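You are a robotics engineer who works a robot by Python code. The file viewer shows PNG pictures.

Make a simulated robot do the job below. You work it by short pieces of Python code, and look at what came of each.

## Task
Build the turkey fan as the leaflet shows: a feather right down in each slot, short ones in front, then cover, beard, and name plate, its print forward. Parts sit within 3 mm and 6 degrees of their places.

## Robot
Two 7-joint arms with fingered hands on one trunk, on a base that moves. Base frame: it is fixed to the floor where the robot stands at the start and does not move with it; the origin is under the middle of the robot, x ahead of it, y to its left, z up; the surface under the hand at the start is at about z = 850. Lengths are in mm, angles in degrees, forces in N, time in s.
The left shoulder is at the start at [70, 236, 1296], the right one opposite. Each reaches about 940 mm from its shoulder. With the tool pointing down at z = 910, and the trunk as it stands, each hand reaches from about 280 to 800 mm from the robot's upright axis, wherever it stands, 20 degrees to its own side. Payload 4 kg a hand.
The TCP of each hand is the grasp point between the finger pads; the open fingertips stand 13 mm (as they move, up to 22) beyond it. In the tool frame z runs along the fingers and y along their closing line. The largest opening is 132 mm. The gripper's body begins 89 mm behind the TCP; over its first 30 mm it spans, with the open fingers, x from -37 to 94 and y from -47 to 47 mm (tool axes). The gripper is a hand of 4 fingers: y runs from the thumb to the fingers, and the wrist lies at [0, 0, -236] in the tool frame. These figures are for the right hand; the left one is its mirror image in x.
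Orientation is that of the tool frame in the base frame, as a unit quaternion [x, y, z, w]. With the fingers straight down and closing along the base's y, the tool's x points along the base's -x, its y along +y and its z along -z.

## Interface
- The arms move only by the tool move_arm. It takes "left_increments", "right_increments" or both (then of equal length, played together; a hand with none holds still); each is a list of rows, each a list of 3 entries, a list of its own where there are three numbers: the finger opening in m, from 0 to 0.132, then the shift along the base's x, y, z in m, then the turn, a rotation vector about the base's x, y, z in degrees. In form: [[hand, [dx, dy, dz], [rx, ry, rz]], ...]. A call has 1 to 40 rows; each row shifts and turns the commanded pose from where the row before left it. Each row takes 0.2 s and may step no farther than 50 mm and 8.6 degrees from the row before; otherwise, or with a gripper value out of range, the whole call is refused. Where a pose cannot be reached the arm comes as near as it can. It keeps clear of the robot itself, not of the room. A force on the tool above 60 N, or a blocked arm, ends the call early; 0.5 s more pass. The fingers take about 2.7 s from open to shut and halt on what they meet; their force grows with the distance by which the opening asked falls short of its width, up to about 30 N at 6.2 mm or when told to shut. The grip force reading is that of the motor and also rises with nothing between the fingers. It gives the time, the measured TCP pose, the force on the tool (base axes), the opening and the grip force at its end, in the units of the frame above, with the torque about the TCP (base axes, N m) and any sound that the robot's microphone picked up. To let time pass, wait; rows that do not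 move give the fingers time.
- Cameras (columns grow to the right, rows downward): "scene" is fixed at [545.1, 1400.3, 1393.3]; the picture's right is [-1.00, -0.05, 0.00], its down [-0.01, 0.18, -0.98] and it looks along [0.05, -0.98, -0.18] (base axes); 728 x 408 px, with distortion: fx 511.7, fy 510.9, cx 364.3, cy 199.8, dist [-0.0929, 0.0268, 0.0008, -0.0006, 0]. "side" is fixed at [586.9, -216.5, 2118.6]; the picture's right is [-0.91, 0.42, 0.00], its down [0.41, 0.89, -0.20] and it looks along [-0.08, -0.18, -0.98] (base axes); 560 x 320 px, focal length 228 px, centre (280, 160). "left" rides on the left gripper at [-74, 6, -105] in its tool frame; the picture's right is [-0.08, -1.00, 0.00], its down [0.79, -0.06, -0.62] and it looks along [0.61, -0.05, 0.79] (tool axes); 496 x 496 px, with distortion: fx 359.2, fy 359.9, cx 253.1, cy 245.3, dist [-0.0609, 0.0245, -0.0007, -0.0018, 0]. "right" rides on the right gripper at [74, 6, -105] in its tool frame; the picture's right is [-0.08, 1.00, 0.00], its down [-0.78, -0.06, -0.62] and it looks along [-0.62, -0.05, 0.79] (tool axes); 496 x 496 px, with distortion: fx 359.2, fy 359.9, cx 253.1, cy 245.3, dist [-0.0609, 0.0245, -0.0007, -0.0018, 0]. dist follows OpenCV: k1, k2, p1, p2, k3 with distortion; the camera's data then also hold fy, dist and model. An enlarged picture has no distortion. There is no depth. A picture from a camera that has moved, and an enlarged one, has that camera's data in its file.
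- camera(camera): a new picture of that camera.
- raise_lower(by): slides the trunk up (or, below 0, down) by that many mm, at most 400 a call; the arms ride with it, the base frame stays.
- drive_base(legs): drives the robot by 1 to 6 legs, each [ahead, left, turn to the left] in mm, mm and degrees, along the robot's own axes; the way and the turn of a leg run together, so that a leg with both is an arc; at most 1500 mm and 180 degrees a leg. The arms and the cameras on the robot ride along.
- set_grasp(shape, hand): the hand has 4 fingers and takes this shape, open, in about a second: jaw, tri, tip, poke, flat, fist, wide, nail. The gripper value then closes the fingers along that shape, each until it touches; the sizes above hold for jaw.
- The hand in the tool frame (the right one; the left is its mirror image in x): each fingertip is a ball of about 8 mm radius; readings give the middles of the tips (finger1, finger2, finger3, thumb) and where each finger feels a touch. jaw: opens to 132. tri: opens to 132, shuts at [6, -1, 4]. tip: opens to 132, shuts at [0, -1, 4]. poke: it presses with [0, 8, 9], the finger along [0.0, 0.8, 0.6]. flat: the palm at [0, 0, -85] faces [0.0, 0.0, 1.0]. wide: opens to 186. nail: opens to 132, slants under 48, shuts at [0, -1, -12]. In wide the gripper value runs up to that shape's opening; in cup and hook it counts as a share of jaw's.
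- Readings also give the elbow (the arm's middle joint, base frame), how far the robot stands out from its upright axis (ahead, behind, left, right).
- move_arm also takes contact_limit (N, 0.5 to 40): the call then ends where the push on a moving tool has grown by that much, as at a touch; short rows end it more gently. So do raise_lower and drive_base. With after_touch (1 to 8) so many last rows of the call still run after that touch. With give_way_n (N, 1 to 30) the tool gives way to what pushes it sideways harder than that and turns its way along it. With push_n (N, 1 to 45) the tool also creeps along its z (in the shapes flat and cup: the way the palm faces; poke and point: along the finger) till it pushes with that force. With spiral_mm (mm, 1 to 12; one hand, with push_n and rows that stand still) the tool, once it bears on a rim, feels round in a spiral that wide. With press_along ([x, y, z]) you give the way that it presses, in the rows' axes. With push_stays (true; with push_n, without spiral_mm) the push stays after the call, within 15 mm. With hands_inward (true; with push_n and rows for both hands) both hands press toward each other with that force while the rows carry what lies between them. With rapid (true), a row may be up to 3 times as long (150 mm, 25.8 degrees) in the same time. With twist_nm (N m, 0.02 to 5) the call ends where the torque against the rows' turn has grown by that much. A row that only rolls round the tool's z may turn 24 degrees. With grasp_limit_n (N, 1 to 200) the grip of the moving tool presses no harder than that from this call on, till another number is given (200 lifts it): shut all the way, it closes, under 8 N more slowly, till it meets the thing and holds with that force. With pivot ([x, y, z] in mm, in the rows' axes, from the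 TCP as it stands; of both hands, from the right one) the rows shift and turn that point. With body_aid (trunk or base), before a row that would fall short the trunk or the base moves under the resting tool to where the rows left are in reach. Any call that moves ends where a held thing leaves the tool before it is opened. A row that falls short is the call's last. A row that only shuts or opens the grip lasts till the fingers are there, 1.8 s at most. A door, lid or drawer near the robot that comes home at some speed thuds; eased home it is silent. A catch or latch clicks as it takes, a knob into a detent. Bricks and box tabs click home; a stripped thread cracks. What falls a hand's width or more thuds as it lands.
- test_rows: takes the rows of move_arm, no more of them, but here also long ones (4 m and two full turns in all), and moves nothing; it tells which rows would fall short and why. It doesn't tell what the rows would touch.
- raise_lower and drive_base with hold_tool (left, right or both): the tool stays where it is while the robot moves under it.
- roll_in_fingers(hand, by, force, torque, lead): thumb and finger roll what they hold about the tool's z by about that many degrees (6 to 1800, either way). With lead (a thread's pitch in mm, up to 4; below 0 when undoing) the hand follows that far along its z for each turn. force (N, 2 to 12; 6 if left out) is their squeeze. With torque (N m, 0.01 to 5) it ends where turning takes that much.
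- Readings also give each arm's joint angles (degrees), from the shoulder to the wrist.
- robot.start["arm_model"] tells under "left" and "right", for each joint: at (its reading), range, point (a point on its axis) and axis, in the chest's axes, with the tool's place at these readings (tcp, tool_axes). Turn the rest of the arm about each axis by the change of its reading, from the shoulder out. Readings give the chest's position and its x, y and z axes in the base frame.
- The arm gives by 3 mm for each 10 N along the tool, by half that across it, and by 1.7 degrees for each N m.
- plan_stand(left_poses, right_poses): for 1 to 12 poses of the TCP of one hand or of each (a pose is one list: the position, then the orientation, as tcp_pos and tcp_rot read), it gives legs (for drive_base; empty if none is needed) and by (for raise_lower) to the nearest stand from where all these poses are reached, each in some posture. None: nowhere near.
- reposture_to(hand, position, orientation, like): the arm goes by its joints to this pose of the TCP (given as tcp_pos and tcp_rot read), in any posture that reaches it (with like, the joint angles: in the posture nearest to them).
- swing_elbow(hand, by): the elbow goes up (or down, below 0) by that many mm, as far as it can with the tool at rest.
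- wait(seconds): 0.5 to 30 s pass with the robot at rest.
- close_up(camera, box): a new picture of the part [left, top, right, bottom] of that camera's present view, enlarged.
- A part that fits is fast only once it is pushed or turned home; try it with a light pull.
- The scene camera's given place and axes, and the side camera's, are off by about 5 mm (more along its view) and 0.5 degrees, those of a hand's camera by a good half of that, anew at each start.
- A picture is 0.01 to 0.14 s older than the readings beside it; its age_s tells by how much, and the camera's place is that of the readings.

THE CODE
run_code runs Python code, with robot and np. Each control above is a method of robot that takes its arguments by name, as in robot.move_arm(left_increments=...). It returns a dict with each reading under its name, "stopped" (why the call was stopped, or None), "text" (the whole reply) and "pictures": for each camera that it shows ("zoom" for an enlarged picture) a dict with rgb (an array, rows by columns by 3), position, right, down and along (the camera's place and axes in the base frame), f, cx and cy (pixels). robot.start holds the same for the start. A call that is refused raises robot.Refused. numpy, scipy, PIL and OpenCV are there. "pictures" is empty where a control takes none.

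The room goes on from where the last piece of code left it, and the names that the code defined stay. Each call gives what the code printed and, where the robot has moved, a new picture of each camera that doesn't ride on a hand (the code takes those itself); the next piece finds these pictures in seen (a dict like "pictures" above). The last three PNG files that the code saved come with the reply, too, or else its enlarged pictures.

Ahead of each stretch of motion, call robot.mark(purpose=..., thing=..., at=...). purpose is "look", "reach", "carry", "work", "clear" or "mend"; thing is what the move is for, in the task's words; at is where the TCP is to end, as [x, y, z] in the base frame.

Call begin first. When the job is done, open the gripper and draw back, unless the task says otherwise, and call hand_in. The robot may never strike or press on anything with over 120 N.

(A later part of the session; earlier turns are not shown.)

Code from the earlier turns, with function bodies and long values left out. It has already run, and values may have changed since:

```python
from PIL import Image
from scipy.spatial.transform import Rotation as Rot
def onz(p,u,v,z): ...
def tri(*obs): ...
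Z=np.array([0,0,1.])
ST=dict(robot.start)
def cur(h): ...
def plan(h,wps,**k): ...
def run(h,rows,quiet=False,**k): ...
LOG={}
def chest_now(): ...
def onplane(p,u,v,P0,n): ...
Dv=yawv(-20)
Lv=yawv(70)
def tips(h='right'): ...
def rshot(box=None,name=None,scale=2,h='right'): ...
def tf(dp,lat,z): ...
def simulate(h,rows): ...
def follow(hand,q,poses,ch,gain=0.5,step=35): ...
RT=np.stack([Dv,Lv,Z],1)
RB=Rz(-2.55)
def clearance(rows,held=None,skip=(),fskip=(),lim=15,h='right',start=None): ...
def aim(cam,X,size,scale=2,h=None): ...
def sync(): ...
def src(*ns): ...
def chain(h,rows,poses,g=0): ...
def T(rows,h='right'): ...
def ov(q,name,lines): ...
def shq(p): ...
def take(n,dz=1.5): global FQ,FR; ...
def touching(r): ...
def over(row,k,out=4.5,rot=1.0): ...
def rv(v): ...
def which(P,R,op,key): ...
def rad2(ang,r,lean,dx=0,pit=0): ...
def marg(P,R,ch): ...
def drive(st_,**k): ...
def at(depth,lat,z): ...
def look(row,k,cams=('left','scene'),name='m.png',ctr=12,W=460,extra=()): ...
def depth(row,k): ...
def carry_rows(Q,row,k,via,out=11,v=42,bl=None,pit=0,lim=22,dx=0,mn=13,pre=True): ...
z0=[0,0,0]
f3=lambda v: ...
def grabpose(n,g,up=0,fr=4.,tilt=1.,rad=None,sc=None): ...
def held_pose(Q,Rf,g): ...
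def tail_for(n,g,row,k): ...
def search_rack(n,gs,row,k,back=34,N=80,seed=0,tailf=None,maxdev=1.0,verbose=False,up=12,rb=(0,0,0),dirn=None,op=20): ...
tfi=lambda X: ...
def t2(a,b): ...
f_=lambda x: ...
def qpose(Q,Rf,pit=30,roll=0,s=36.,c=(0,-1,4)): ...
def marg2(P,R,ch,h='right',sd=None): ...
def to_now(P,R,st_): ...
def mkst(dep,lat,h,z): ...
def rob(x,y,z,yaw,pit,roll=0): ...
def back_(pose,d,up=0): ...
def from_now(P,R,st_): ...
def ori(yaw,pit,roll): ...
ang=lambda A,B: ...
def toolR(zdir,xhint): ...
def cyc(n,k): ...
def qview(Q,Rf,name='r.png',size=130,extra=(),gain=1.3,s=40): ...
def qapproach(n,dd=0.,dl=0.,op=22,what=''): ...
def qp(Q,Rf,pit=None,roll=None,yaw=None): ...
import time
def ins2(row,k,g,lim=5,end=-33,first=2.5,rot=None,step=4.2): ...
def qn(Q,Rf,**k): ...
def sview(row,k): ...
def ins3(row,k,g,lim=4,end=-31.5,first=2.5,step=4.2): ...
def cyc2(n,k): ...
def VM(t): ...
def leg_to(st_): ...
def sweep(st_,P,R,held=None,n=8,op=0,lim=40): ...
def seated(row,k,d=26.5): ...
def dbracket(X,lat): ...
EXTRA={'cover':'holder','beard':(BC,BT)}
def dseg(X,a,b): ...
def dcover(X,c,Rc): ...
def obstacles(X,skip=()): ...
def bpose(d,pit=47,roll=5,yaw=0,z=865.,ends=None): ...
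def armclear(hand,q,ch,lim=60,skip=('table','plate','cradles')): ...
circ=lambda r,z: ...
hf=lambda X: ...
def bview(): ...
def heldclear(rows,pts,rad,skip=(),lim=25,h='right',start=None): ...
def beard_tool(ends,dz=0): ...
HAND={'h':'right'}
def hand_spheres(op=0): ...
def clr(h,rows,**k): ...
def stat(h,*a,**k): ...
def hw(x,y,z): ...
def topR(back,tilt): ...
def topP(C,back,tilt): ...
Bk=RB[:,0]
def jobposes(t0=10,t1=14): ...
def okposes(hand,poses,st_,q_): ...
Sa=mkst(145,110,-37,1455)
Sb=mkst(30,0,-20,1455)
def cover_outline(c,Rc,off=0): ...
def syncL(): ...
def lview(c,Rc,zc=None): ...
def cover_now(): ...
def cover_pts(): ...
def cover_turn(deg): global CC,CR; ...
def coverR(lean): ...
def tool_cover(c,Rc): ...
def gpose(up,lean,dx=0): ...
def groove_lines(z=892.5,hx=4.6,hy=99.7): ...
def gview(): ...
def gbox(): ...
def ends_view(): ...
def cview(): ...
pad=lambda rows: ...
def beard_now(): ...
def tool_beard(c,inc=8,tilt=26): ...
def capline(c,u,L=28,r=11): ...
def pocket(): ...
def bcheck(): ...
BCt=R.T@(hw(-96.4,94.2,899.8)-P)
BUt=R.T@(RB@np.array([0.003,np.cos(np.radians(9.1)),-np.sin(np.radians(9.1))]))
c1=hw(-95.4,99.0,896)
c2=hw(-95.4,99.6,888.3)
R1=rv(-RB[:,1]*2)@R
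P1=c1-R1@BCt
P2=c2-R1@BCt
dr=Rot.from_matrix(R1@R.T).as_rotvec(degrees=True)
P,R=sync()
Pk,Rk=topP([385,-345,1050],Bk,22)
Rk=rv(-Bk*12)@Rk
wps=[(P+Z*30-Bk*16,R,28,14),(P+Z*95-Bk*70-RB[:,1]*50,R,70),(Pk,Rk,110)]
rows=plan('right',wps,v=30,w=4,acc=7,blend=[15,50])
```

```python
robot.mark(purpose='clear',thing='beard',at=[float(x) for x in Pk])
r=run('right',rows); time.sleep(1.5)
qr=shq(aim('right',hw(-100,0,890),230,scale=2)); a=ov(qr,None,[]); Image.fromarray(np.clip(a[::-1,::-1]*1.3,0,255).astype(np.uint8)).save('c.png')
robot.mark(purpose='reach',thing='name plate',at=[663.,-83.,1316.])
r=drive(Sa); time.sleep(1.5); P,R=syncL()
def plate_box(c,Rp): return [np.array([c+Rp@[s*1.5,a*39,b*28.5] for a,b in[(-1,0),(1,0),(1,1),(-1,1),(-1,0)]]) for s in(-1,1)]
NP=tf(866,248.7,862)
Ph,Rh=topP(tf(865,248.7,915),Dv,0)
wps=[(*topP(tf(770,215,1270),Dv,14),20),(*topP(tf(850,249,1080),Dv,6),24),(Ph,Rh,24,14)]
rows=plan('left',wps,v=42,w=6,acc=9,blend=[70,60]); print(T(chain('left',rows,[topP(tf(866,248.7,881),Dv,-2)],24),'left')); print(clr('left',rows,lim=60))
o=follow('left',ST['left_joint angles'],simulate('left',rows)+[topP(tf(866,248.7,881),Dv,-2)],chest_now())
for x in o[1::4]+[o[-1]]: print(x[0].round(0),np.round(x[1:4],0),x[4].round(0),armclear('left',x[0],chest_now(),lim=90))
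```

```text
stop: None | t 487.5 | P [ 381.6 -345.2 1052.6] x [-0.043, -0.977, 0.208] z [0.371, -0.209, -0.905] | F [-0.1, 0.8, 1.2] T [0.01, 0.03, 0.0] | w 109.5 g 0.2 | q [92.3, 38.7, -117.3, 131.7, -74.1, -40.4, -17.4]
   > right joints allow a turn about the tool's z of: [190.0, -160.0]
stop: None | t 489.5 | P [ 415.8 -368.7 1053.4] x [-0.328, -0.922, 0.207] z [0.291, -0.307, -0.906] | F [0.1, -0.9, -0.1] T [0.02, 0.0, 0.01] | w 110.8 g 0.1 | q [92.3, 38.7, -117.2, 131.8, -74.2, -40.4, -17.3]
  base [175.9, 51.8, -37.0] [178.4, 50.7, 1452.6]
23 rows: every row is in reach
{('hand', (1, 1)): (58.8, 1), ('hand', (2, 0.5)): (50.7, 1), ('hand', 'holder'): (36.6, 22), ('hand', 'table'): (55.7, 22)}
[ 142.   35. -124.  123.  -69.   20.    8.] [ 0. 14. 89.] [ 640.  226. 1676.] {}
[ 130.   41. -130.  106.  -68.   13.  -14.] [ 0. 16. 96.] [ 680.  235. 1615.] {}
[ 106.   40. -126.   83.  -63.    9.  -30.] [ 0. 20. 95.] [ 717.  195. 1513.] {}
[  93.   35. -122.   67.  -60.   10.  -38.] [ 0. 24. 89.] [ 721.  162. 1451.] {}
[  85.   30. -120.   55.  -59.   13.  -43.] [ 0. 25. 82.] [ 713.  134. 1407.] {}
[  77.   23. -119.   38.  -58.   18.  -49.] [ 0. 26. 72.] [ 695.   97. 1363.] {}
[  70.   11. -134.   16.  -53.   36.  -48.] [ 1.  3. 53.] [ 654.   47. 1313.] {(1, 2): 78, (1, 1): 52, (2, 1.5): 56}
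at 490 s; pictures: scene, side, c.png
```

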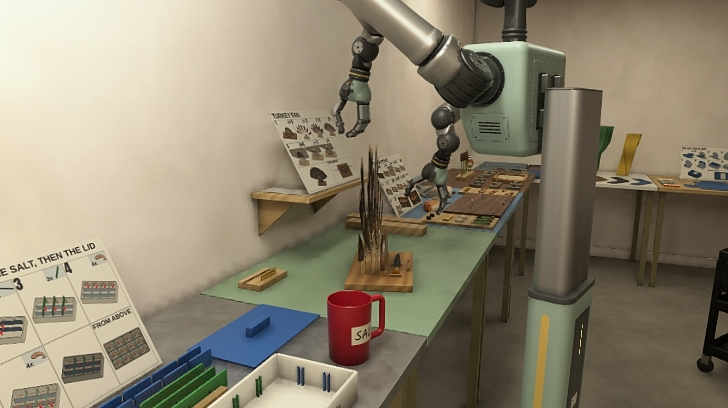

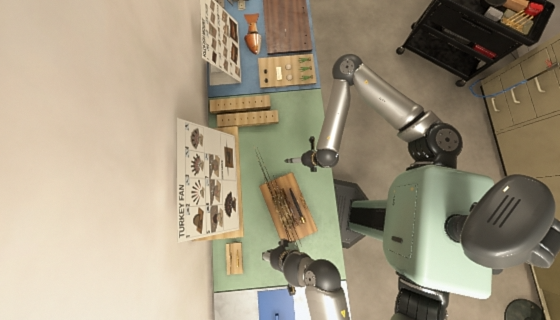

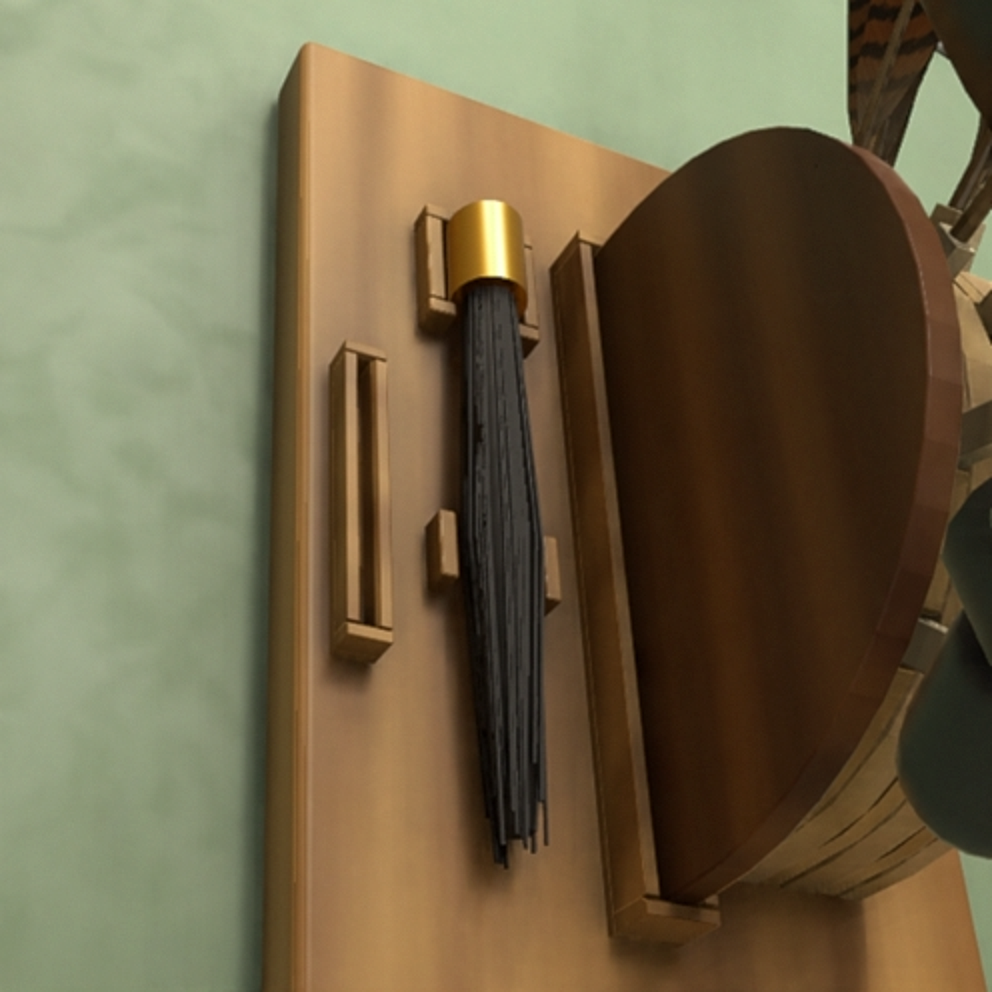

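```python
robot.mark(purpose='reach',thing='name plate',at=[float(x) for x in Ph])
r=run('left',rows); time.sleep(2); P,R=syncL(); print(tfi(P),ST['left_elbow'],armclear('left',ST['left_joint angles'],chest_now(),lim=90))
def nview(c,Rp,ctr=None):
    P,R=syncL(); ql=shq(rshot([130,30,390,290],None,2,'left')); a=ov(ql,None,plate_box(c,Rp)); Image.fromarray(np.clip(a*1.2,0,255).astype(np.uint8)).save('a.png')
    qs=shq(aim('scene',c+Z*25,60,scale=2)); ov(qs,'b.png',plate_box(c,Rp)[:1]); return ql,qs
ql,qs=nview(NP,RT)
```

```text
stop: None | t 494.9 | P [896.4 -59.9 919.8] x [-0.341, -0.94, 0.002] z [0.002, -0.003, -1.0] | F [0.8, -0.1, 0.6] T [-0.02, -0.03, -0.01] | w 22.4 g 0.1 | q [80.0, 24.3, -125.7, 44.3, -53.3, 19.8, -43.4]
   > left joints allow a turn about the tool's z of: [140.0, -260.0]
[862.1 247.5 920.9] [698.7, 105.7, 1377.7] {}
at 495 s; pictures: scene, side, a.png, b.png
```

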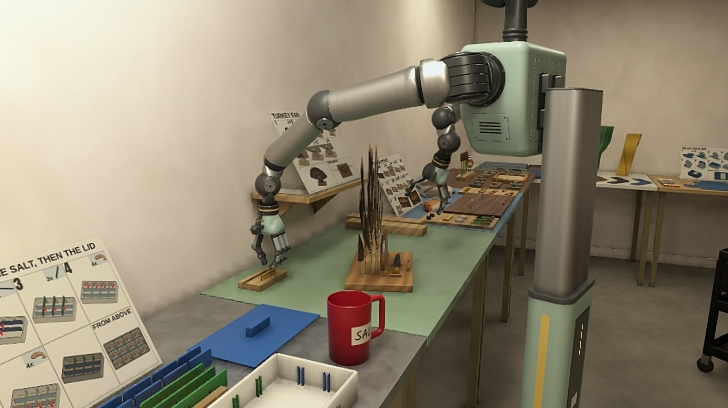

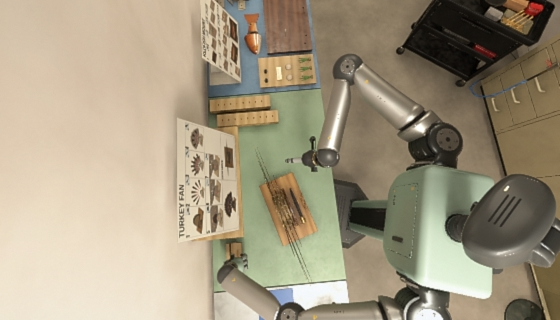

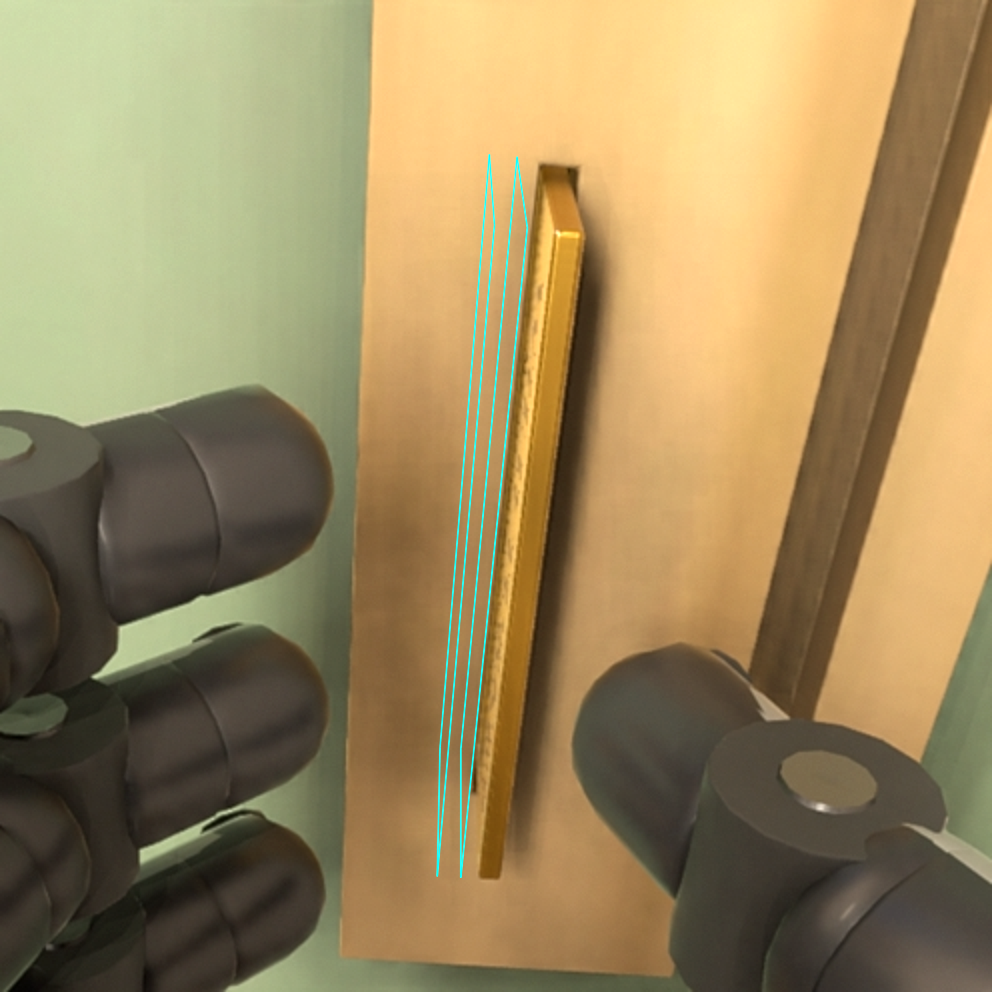

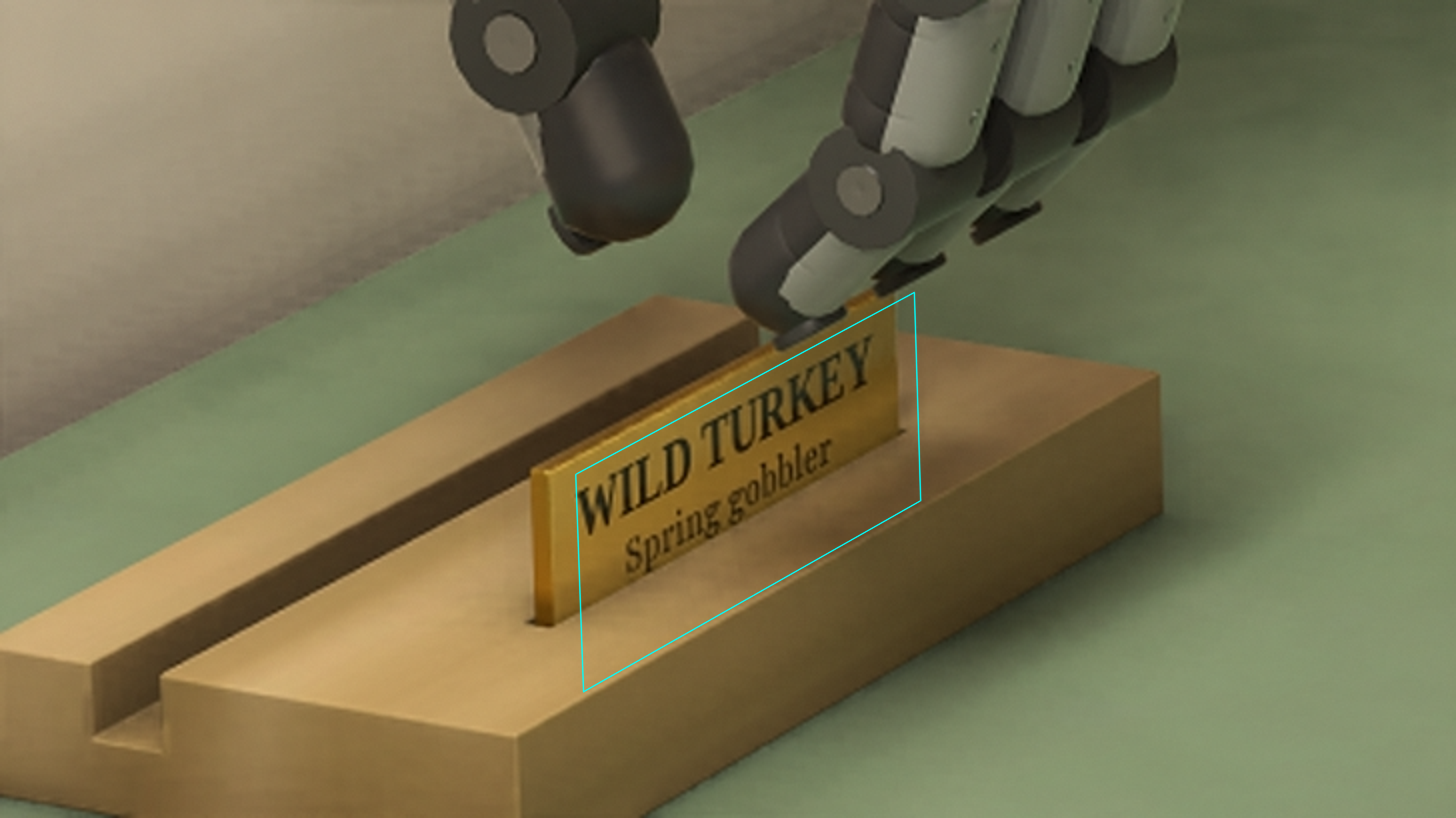

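```python
print('holder front-left top corner now',tfi(onz(qs,517,737,869.6)),'before',tfi(onz(LOG['cv2'],733,741,869.6)))
print('holder front-right top corner now',tfi(onz(qs,1160,374,869.6)),'before',tfi(onz(LOG['cv2'],1081,541,869.6)))
P,R=cur('left'); mid=onplane(ql,451,730,P+R[:,2]*4,R[:,2]); print('tips middle seen at',R.T@(mid-P))
a=onz(ql,569,235,890.5); b=onz(ql,490,878,890.5); print('plate top ends',tfi(a),tfi(b),'len',np.linalg.norm(a-b),'yaw',np.degrees(np.arctan2((a-b)[1],(a-b)[0]))-90)
for nm,u1,u2 in(('L',(569,235),(541,470)),): print(tri((ql,*u1),(qs,*u2)), tfi(tri((ql,*u1),(qs,*u2))[0]))
print('plate middle - tips middle',tfi((a+b)/2)-tfi(mid))
```

```text
holder front-left top corner now [850.8 321.9 869.6] before [845.  320.7 869.6]
holder front-right top corner now [850.4 172.6 869.6] before [845.4 172.3 869.6]
tips middle seen at [-2.45 -1.34  4.  ]
plate top ends [871.4 287.3 890.5] [871.3 209.8 890.5] len 77.51808005483801 yaw -20.110545710361748
(array([916.51, -28.44, 889.69]), [0.7, 0.7]) [871.  286.7 889.7]
plate middle - tips middle [  7.8  -1.4 -26.4]
at 495 s; pictures: none, as the robot has not moved
```

```python
NP=tf(871.2,248.5,861.7); P,R=cur('left')
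Rg=topR(Dv,-1); C=P+R@np.array([0,-1.34,4])+Dv*7.8+Lv*0.8; C[2]=883.2; Pg=C-Rg@np.array([0,-1.34,4])
rows=plan('left',[(Pg+Z*16-Dv*0.5,Rg,20,9),(Pg,Rg,15,5)],v=9,w=2,acc=5,blend=6); print(T(rows,'left'))
robot.mark(purpose='reach',thing='name plate',at=[float(x) for x in Pg])
r=run('left',rows,contact_limit=3); time.sleep(1.5); P,R=syncL(); print(P-Pg); ql,qs=nview(NP,RT)
```

```text
7 rows: every row is in reach
stop: None | t 497.7 | P [904.7 -63.2 885.7] x [-0.341, -0.94, -0.002] z [-0.019, 0.009, -1.0] | F [-0.1, 0.5, 0.5] T [0.02, -0.01, -0.01] | w 14.1 g 0.1 | q [72.5, 14.5, -133.6, 23.6, -49.9, 33.1, -45.0]
   > left joints allow a turn about the tool's z of: [140.0, -220.0]
[ 1.45  0.05 -0.57]
at 498 s; pictures: scene, side, a.png, b.png
```

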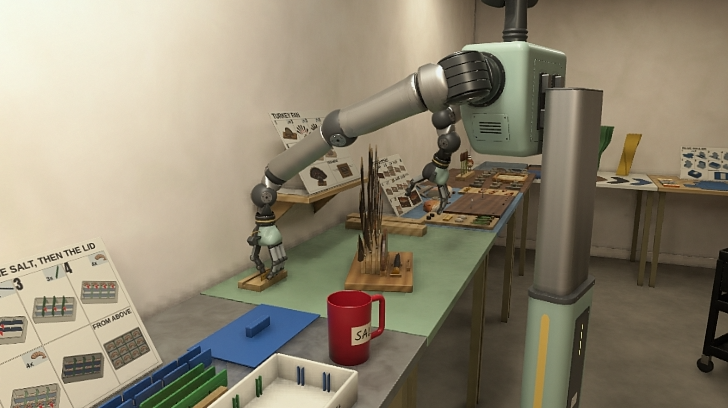

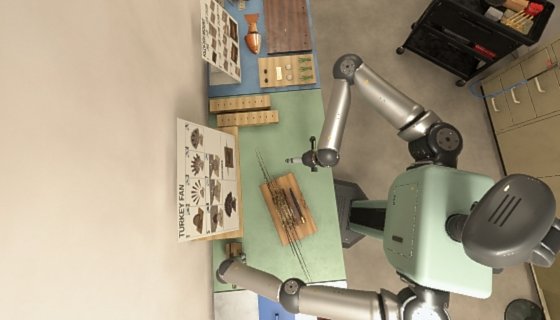

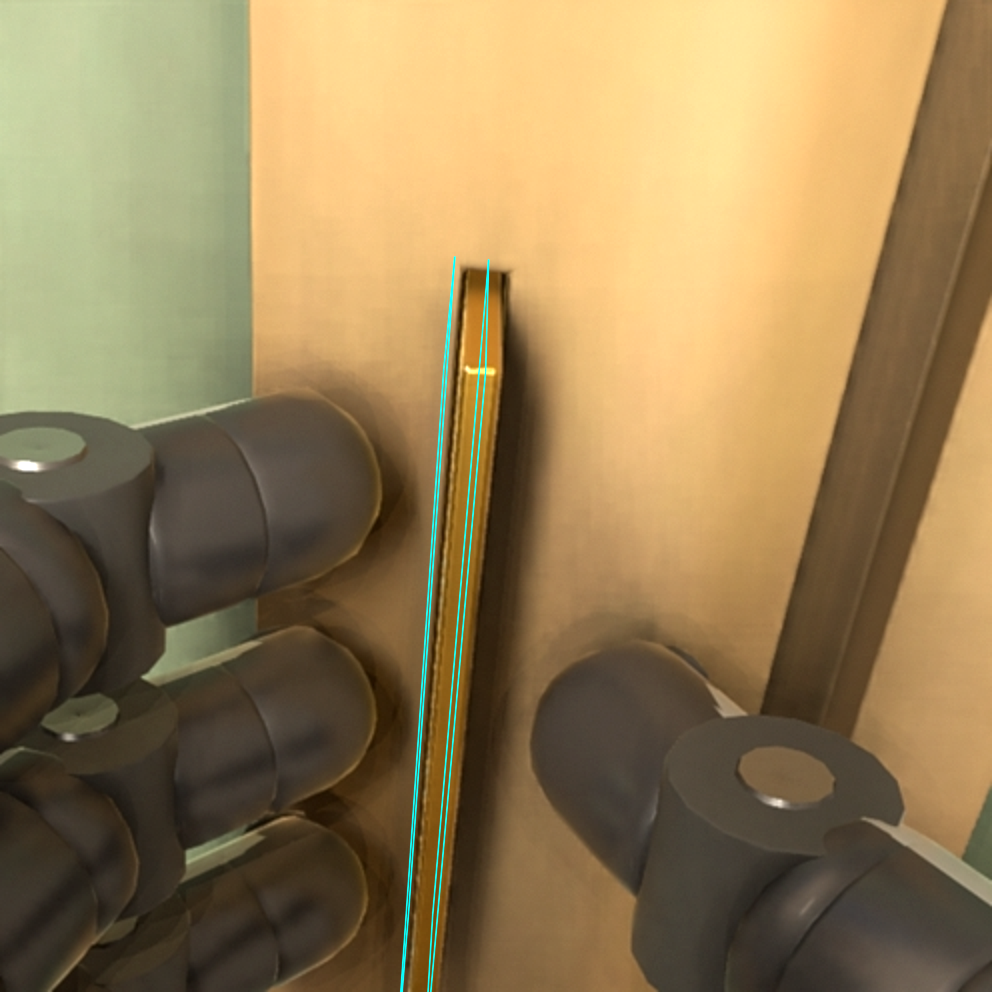

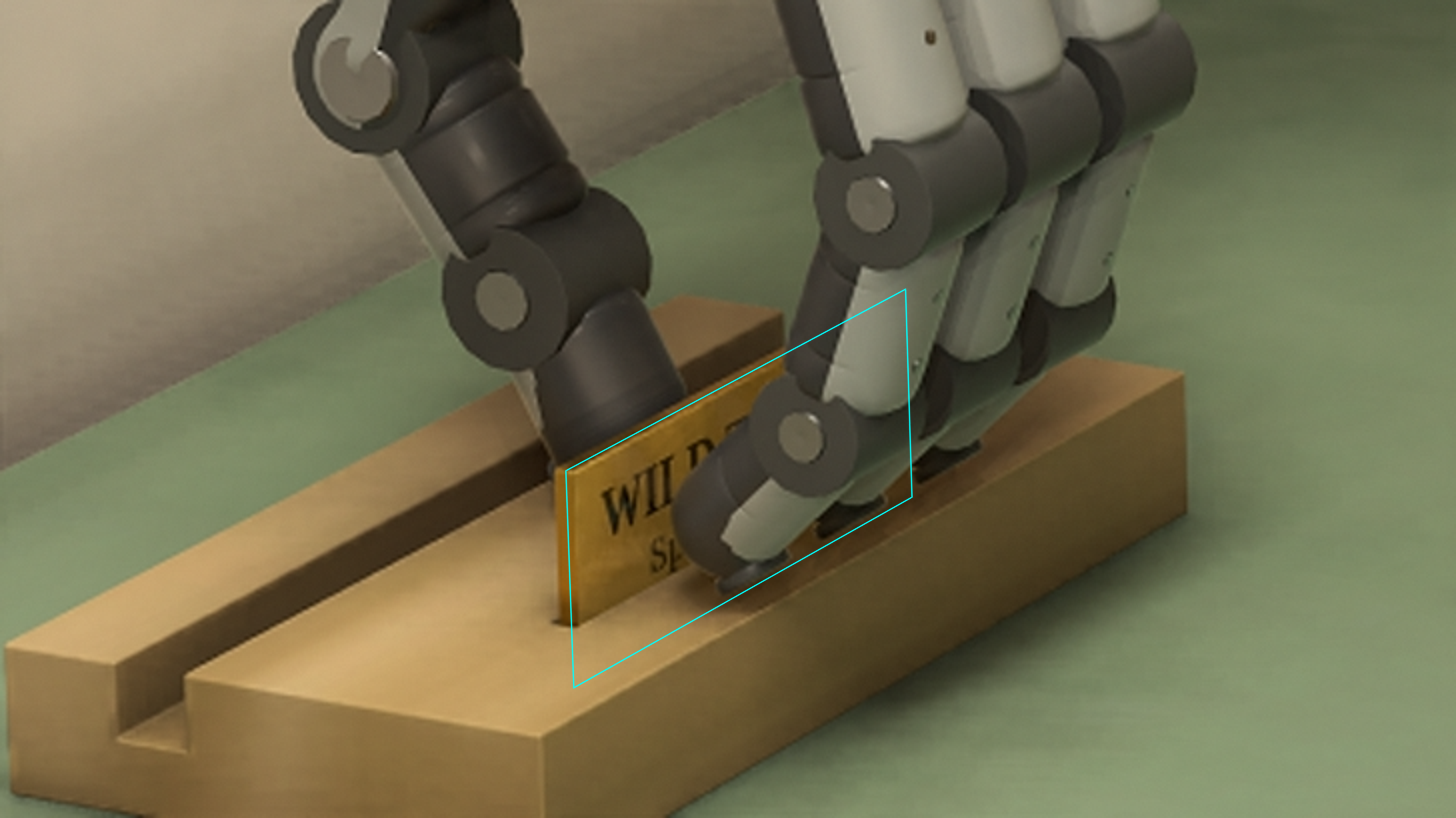

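```python
robot.mark(purpose='reach',thing='name plate',at=[float(x) for x in P])
r=run('left',[[0.009,f3(-Dv*0.4+Z*0.3),z0],[0,z0,z0]],grasp_limit_n=10); print(tips('left'))
P,R=syncL(); NC=np.array([0.,0,0]); NC=R.T@(tf(tfi(P)[0]+0.8,248.5,861.7)-P); NR=R.T@RT; print(NC)
def plate_now(): P,R=cur('left'); return P+R@NC,R@NR
ql,qs=nview(*plate_now())
```

```text
stop: None | t 499.7 | P [904.  -63.2 886.9] x [-0.341, -0.94, -0.002] z [-0.019, 0.009, -1.0] | F [-1.1, 1.5, -0.3] T [0.0, -0.01, -0.01] | w 0.2 g 10.4 | q [72.8, 14.9, -132.9, 24.4, -50.2, 32.4, -45.3]
   > left_touch: [[-22.6, 0.5, 5.0], [-0.8, 1.9, 5.5], [23.6, 0.9, 5.4], [0.2, -2.3, 4.1]]
   > left joints allow a turn about the tool's z of: [140.0, -220.0]
[[-22.7   7.3   5.4]
 [  0.    6.6   5.5]
 [ 22.5   7.9   5.1]
 [ -0.3  -8.4   2.6]]
[-0.19 -1.36 25.81]
at 500 s; pictures: scene, side, a.png, b.png
```

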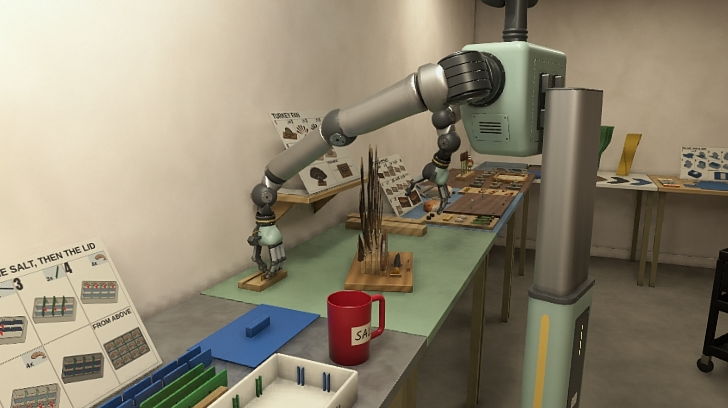

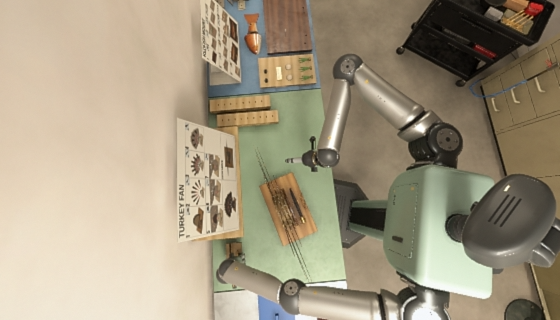

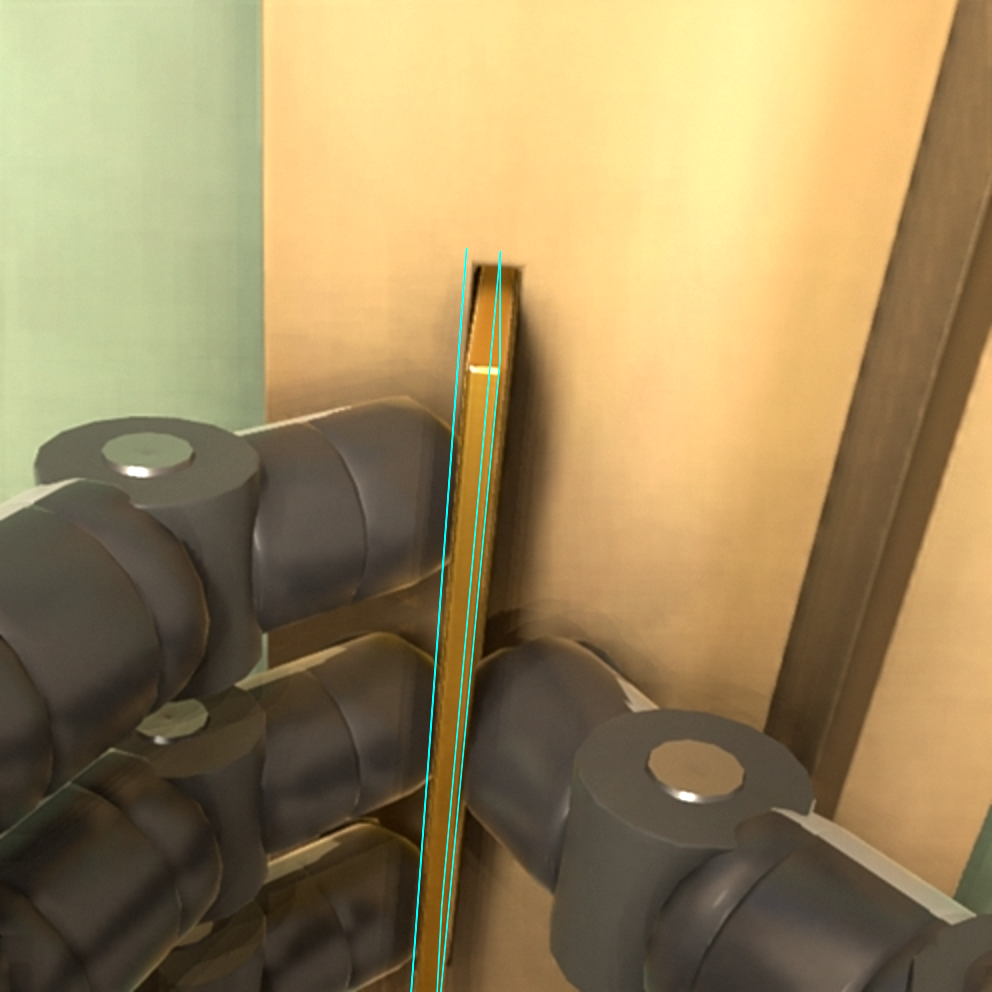

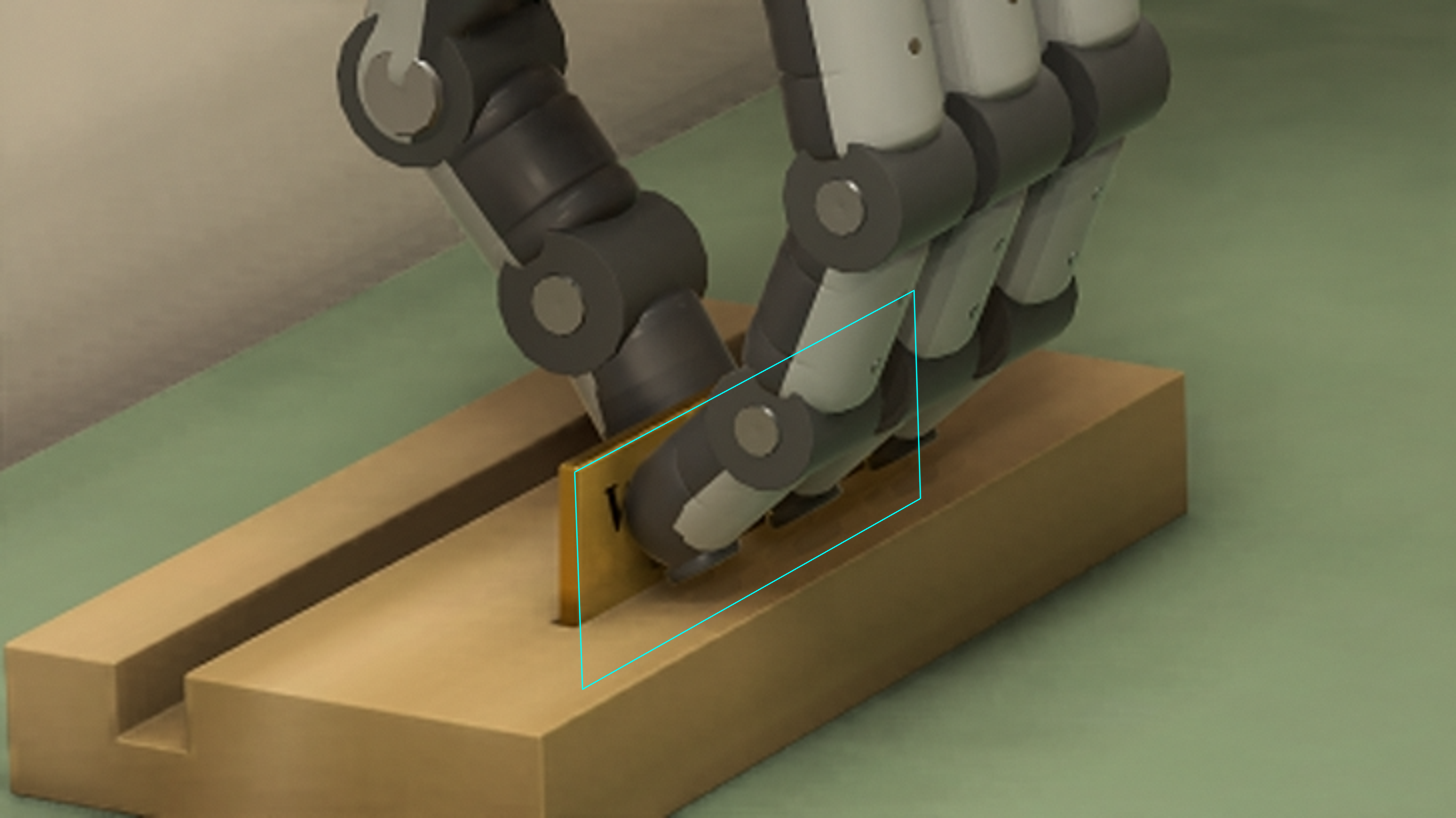

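```python
P,R=cur('left'); robot.mark(purpose='carry',thing='name plate out of its holder',at=[float(x) for x in P+Z*22])
r=run('left',[[0,f3(Z*k),z0] for k in(3,4,5,5,5)]); time.sleep(2); syncL(); ql,qs=nview(*plate_now())
wps=[(*topP(tf(855,250,1040),Dv,4),0),(*topP(tf(780,225,1260),Dv,14),0),(*topP([655,-75,1322],Dv,16),0)]
rows=plan('left',wps,v=38,w=4,acc=7,blend=[60,70]); print(T(rows,'left')); print(clr('left',rows,lim=60))
Pe_,Re_=simulate('left',rows)[-1]; HAND['h']='left'; print(sweep(Sb,Pe_,Re_,op=3,lim=90)); HAND['h']='right'
```

```text
stop: None | t 501.3 | P [904.4 -62.  909.1] x [-0.341, -0.94, -0.002] z [-0.019, 0.009, -1.0] | F [0.1, 0.5, -0.4] T [-0.01, 0.02, 0.04] | w 0.2 g 10.1 | q [76.9, 19.1, -128.5, 33.0, -53.5, 26.7, -46.1]
   > left_touch: [[-22.9, 0.7, 5.4], [0.2, 1.1, 5.1], [23.2, 1.3, 5.1], [0.4, -2.8, 4.1]]
   > left joints allow a turn about the tool's z of: [140.0, -230.0]
19 rows: every row is in reach
{('hand', 'table'): (49.0, 1), ('hand', 'holder'): (29.9, 1), ('hand', (2, 0.5)): (59.7, 19)}
({('hand', (1, 1)): 59.9, ('hand', (1, 0)): 80.2, ('hand', (2, 0.5)): 54.9}, array([ 521.45,    8.63, 1326.05]))
at 501 s; pictures: scene, side, a.png, b.png
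```

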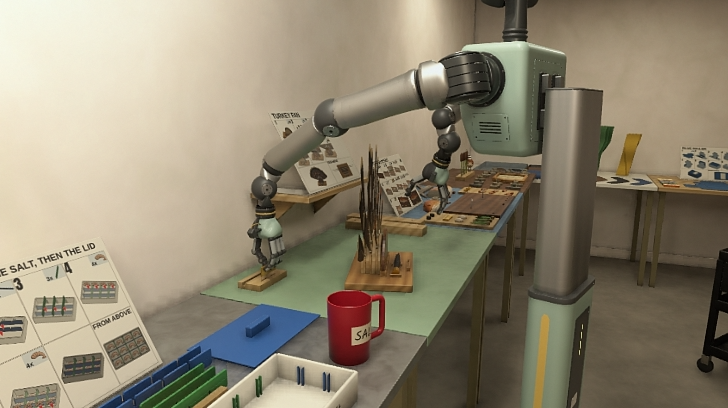

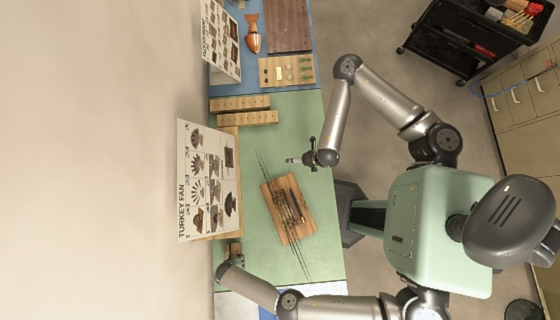

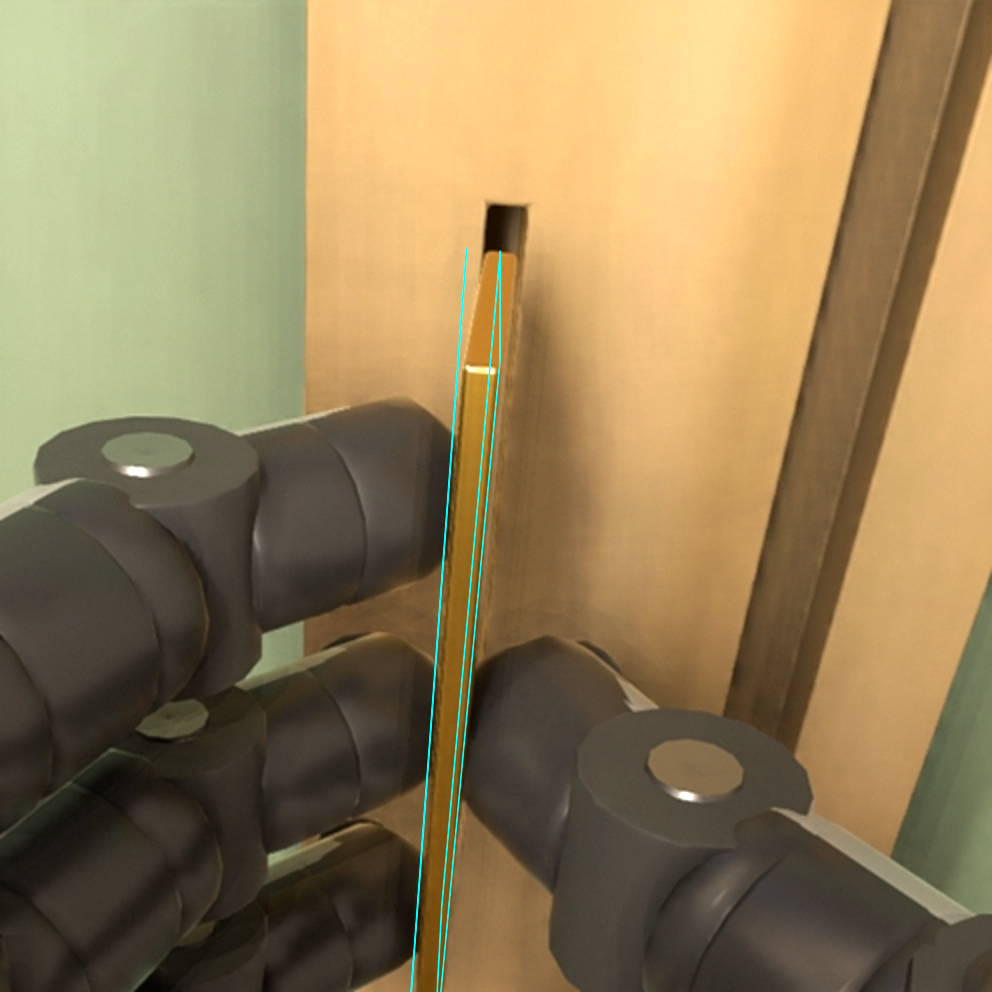

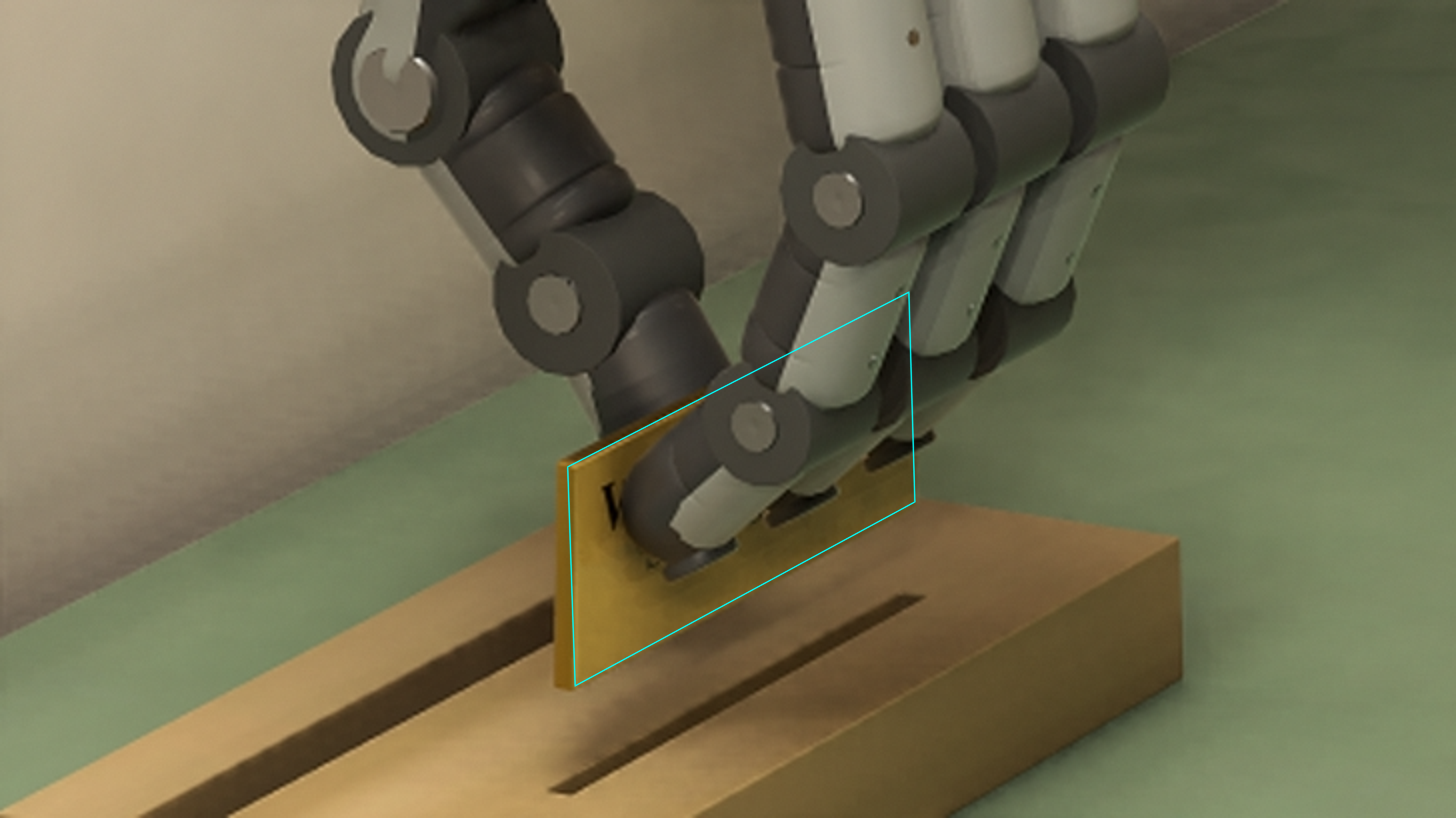

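```python
print(cur('left'))
print(len(rows), rows[:3])
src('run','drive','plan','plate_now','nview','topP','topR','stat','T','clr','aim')
print(NC,NR,Pe_,Sb)
```

```text
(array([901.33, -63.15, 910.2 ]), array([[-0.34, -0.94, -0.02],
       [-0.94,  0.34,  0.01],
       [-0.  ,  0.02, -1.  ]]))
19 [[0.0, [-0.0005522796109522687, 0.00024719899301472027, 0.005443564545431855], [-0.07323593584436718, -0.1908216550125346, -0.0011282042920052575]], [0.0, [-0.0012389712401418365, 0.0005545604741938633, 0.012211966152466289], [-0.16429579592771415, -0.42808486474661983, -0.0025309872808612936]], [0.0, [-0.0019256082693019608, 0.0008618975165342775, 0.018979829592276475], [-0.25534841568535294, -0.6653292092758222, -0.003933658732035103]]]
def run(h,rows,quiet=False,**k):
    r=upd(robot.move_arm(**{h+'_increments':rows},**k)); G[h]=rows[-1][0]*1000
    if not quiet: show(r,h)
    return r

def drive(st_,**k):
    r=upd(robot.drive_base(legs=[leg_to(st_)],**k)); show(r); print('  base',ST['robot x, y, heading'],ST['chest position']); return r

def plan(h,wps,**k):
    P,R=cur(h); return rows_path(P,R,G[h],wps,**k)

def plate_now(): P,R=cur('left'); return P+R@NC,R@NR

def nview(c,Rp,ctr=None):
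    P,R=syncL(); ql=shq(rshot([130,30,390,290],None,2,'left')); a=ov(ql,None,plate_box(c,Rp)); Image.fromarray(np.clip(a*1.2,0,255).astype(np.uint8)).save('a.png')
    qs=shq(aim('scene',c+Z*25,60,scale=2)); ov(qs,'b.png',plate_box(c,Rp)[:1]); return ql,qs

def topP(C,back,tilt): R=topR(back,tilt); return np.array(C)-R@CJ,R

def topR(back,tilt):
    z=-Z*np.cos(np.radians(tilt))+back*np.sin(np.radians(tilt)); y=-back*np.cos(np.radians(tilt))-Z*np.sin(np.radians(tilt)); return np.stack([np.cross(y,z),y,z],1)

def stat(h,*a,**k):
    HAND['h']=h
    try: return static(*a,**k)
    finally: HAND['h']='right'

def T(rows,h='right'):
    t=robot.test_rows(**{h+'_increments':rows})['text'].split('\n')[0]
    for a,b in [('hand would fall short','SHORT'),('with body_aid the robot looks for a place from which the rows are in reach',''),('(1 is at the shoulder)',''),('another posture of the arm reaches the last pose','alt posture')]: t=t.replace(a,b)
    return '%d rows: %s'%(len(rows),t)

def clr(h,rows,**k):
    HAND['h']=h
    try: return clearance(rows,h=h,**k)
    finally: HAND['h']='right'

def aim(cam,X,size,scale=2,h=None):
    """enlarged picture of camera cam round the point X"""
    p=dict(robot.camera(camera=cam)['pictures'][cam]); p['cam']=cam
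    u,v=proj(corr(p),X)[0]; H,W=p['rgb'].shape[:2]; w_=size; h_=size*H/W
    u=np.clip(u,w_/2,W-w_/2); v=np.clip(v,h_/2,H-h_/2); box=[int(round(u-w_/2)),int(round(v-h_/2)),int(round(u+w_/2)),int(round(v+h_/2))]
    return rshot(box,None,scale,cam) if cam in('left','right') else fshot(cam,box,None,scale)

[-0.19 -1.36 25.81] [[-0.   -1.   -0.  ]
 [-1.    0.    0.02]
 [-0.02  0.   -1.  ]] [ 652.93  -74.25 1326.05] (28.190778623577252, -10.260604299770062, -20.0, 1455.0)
at 501 s; pictures: none, as the robot has not moved
```

```python
print(T(rows,'left'))
P,R=cur('left'); d=np.sum([r[1] for r in rows],0)*1000; print(P+d)
robot.mark(purpose='carry',thing='name plate',at=[float(v) for v in hw(-133,-0.6,915)])
r=run('left',rows)
print(r['stopped'])
if r['stopped'] is None:
    r=drive(Sb)
print(cur('left'))
```

```text
19 rows: every row is in reach
[ 652.93  -74.25 1326.05]
stop: None | t 506.3 | P [ 656.7  -74.9 1325.5] x [-0.344, -0.939, -0.002] z [0.258, -0.093, -0.962] | F [1.0, 0.7, -1.7] T [0.06, 0.01, -0.01] | w 0.2 g 10.0 | q [143.4, 36.3, -118.3, 128.8, -72.8, 20.5, 13.4]
   > left_touch: [[-22.8, 1.1, 4.9], [-0.3, 0.8, 5.1], [23.2, 1.3, 5.1], [-0.3, -2.2, 3.8]]
   > left joints allow a turn about the tool's z of: [190.0, -160.0]
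None
stop: None | t 508.3 | P [ 378.9 -343.  1055.2] x [-0.046, -0.977, 0.207] z [0.371, -0.21, -0.905] | F [-0.5, 0.0, -1.0] T [0.01, 0.02, 0.0] | w 110.8 g 0.1 | q [92.2, 38.7, -117.3, 131.6, -74.1, -40.5, -17.6]
   > left_touch: [[-22.6, 1.1, 3.9], [-0.6, 1.2, 5.5], [23.6, 0.9, 5.3], [0.4, -1.7, 4.2]]
  base [24.1, -7.4, -19.8] [28.6, -11.5, 1454.0]
(array([ 522.5,    8.2, 1326.2]), array([[-0.06, -0.96,  0.28],
       [-1.  ,  0.06, -0.01],
       [-0.  , -0.28, -0.96]]))
at 508 s; pictures: scene, side
```

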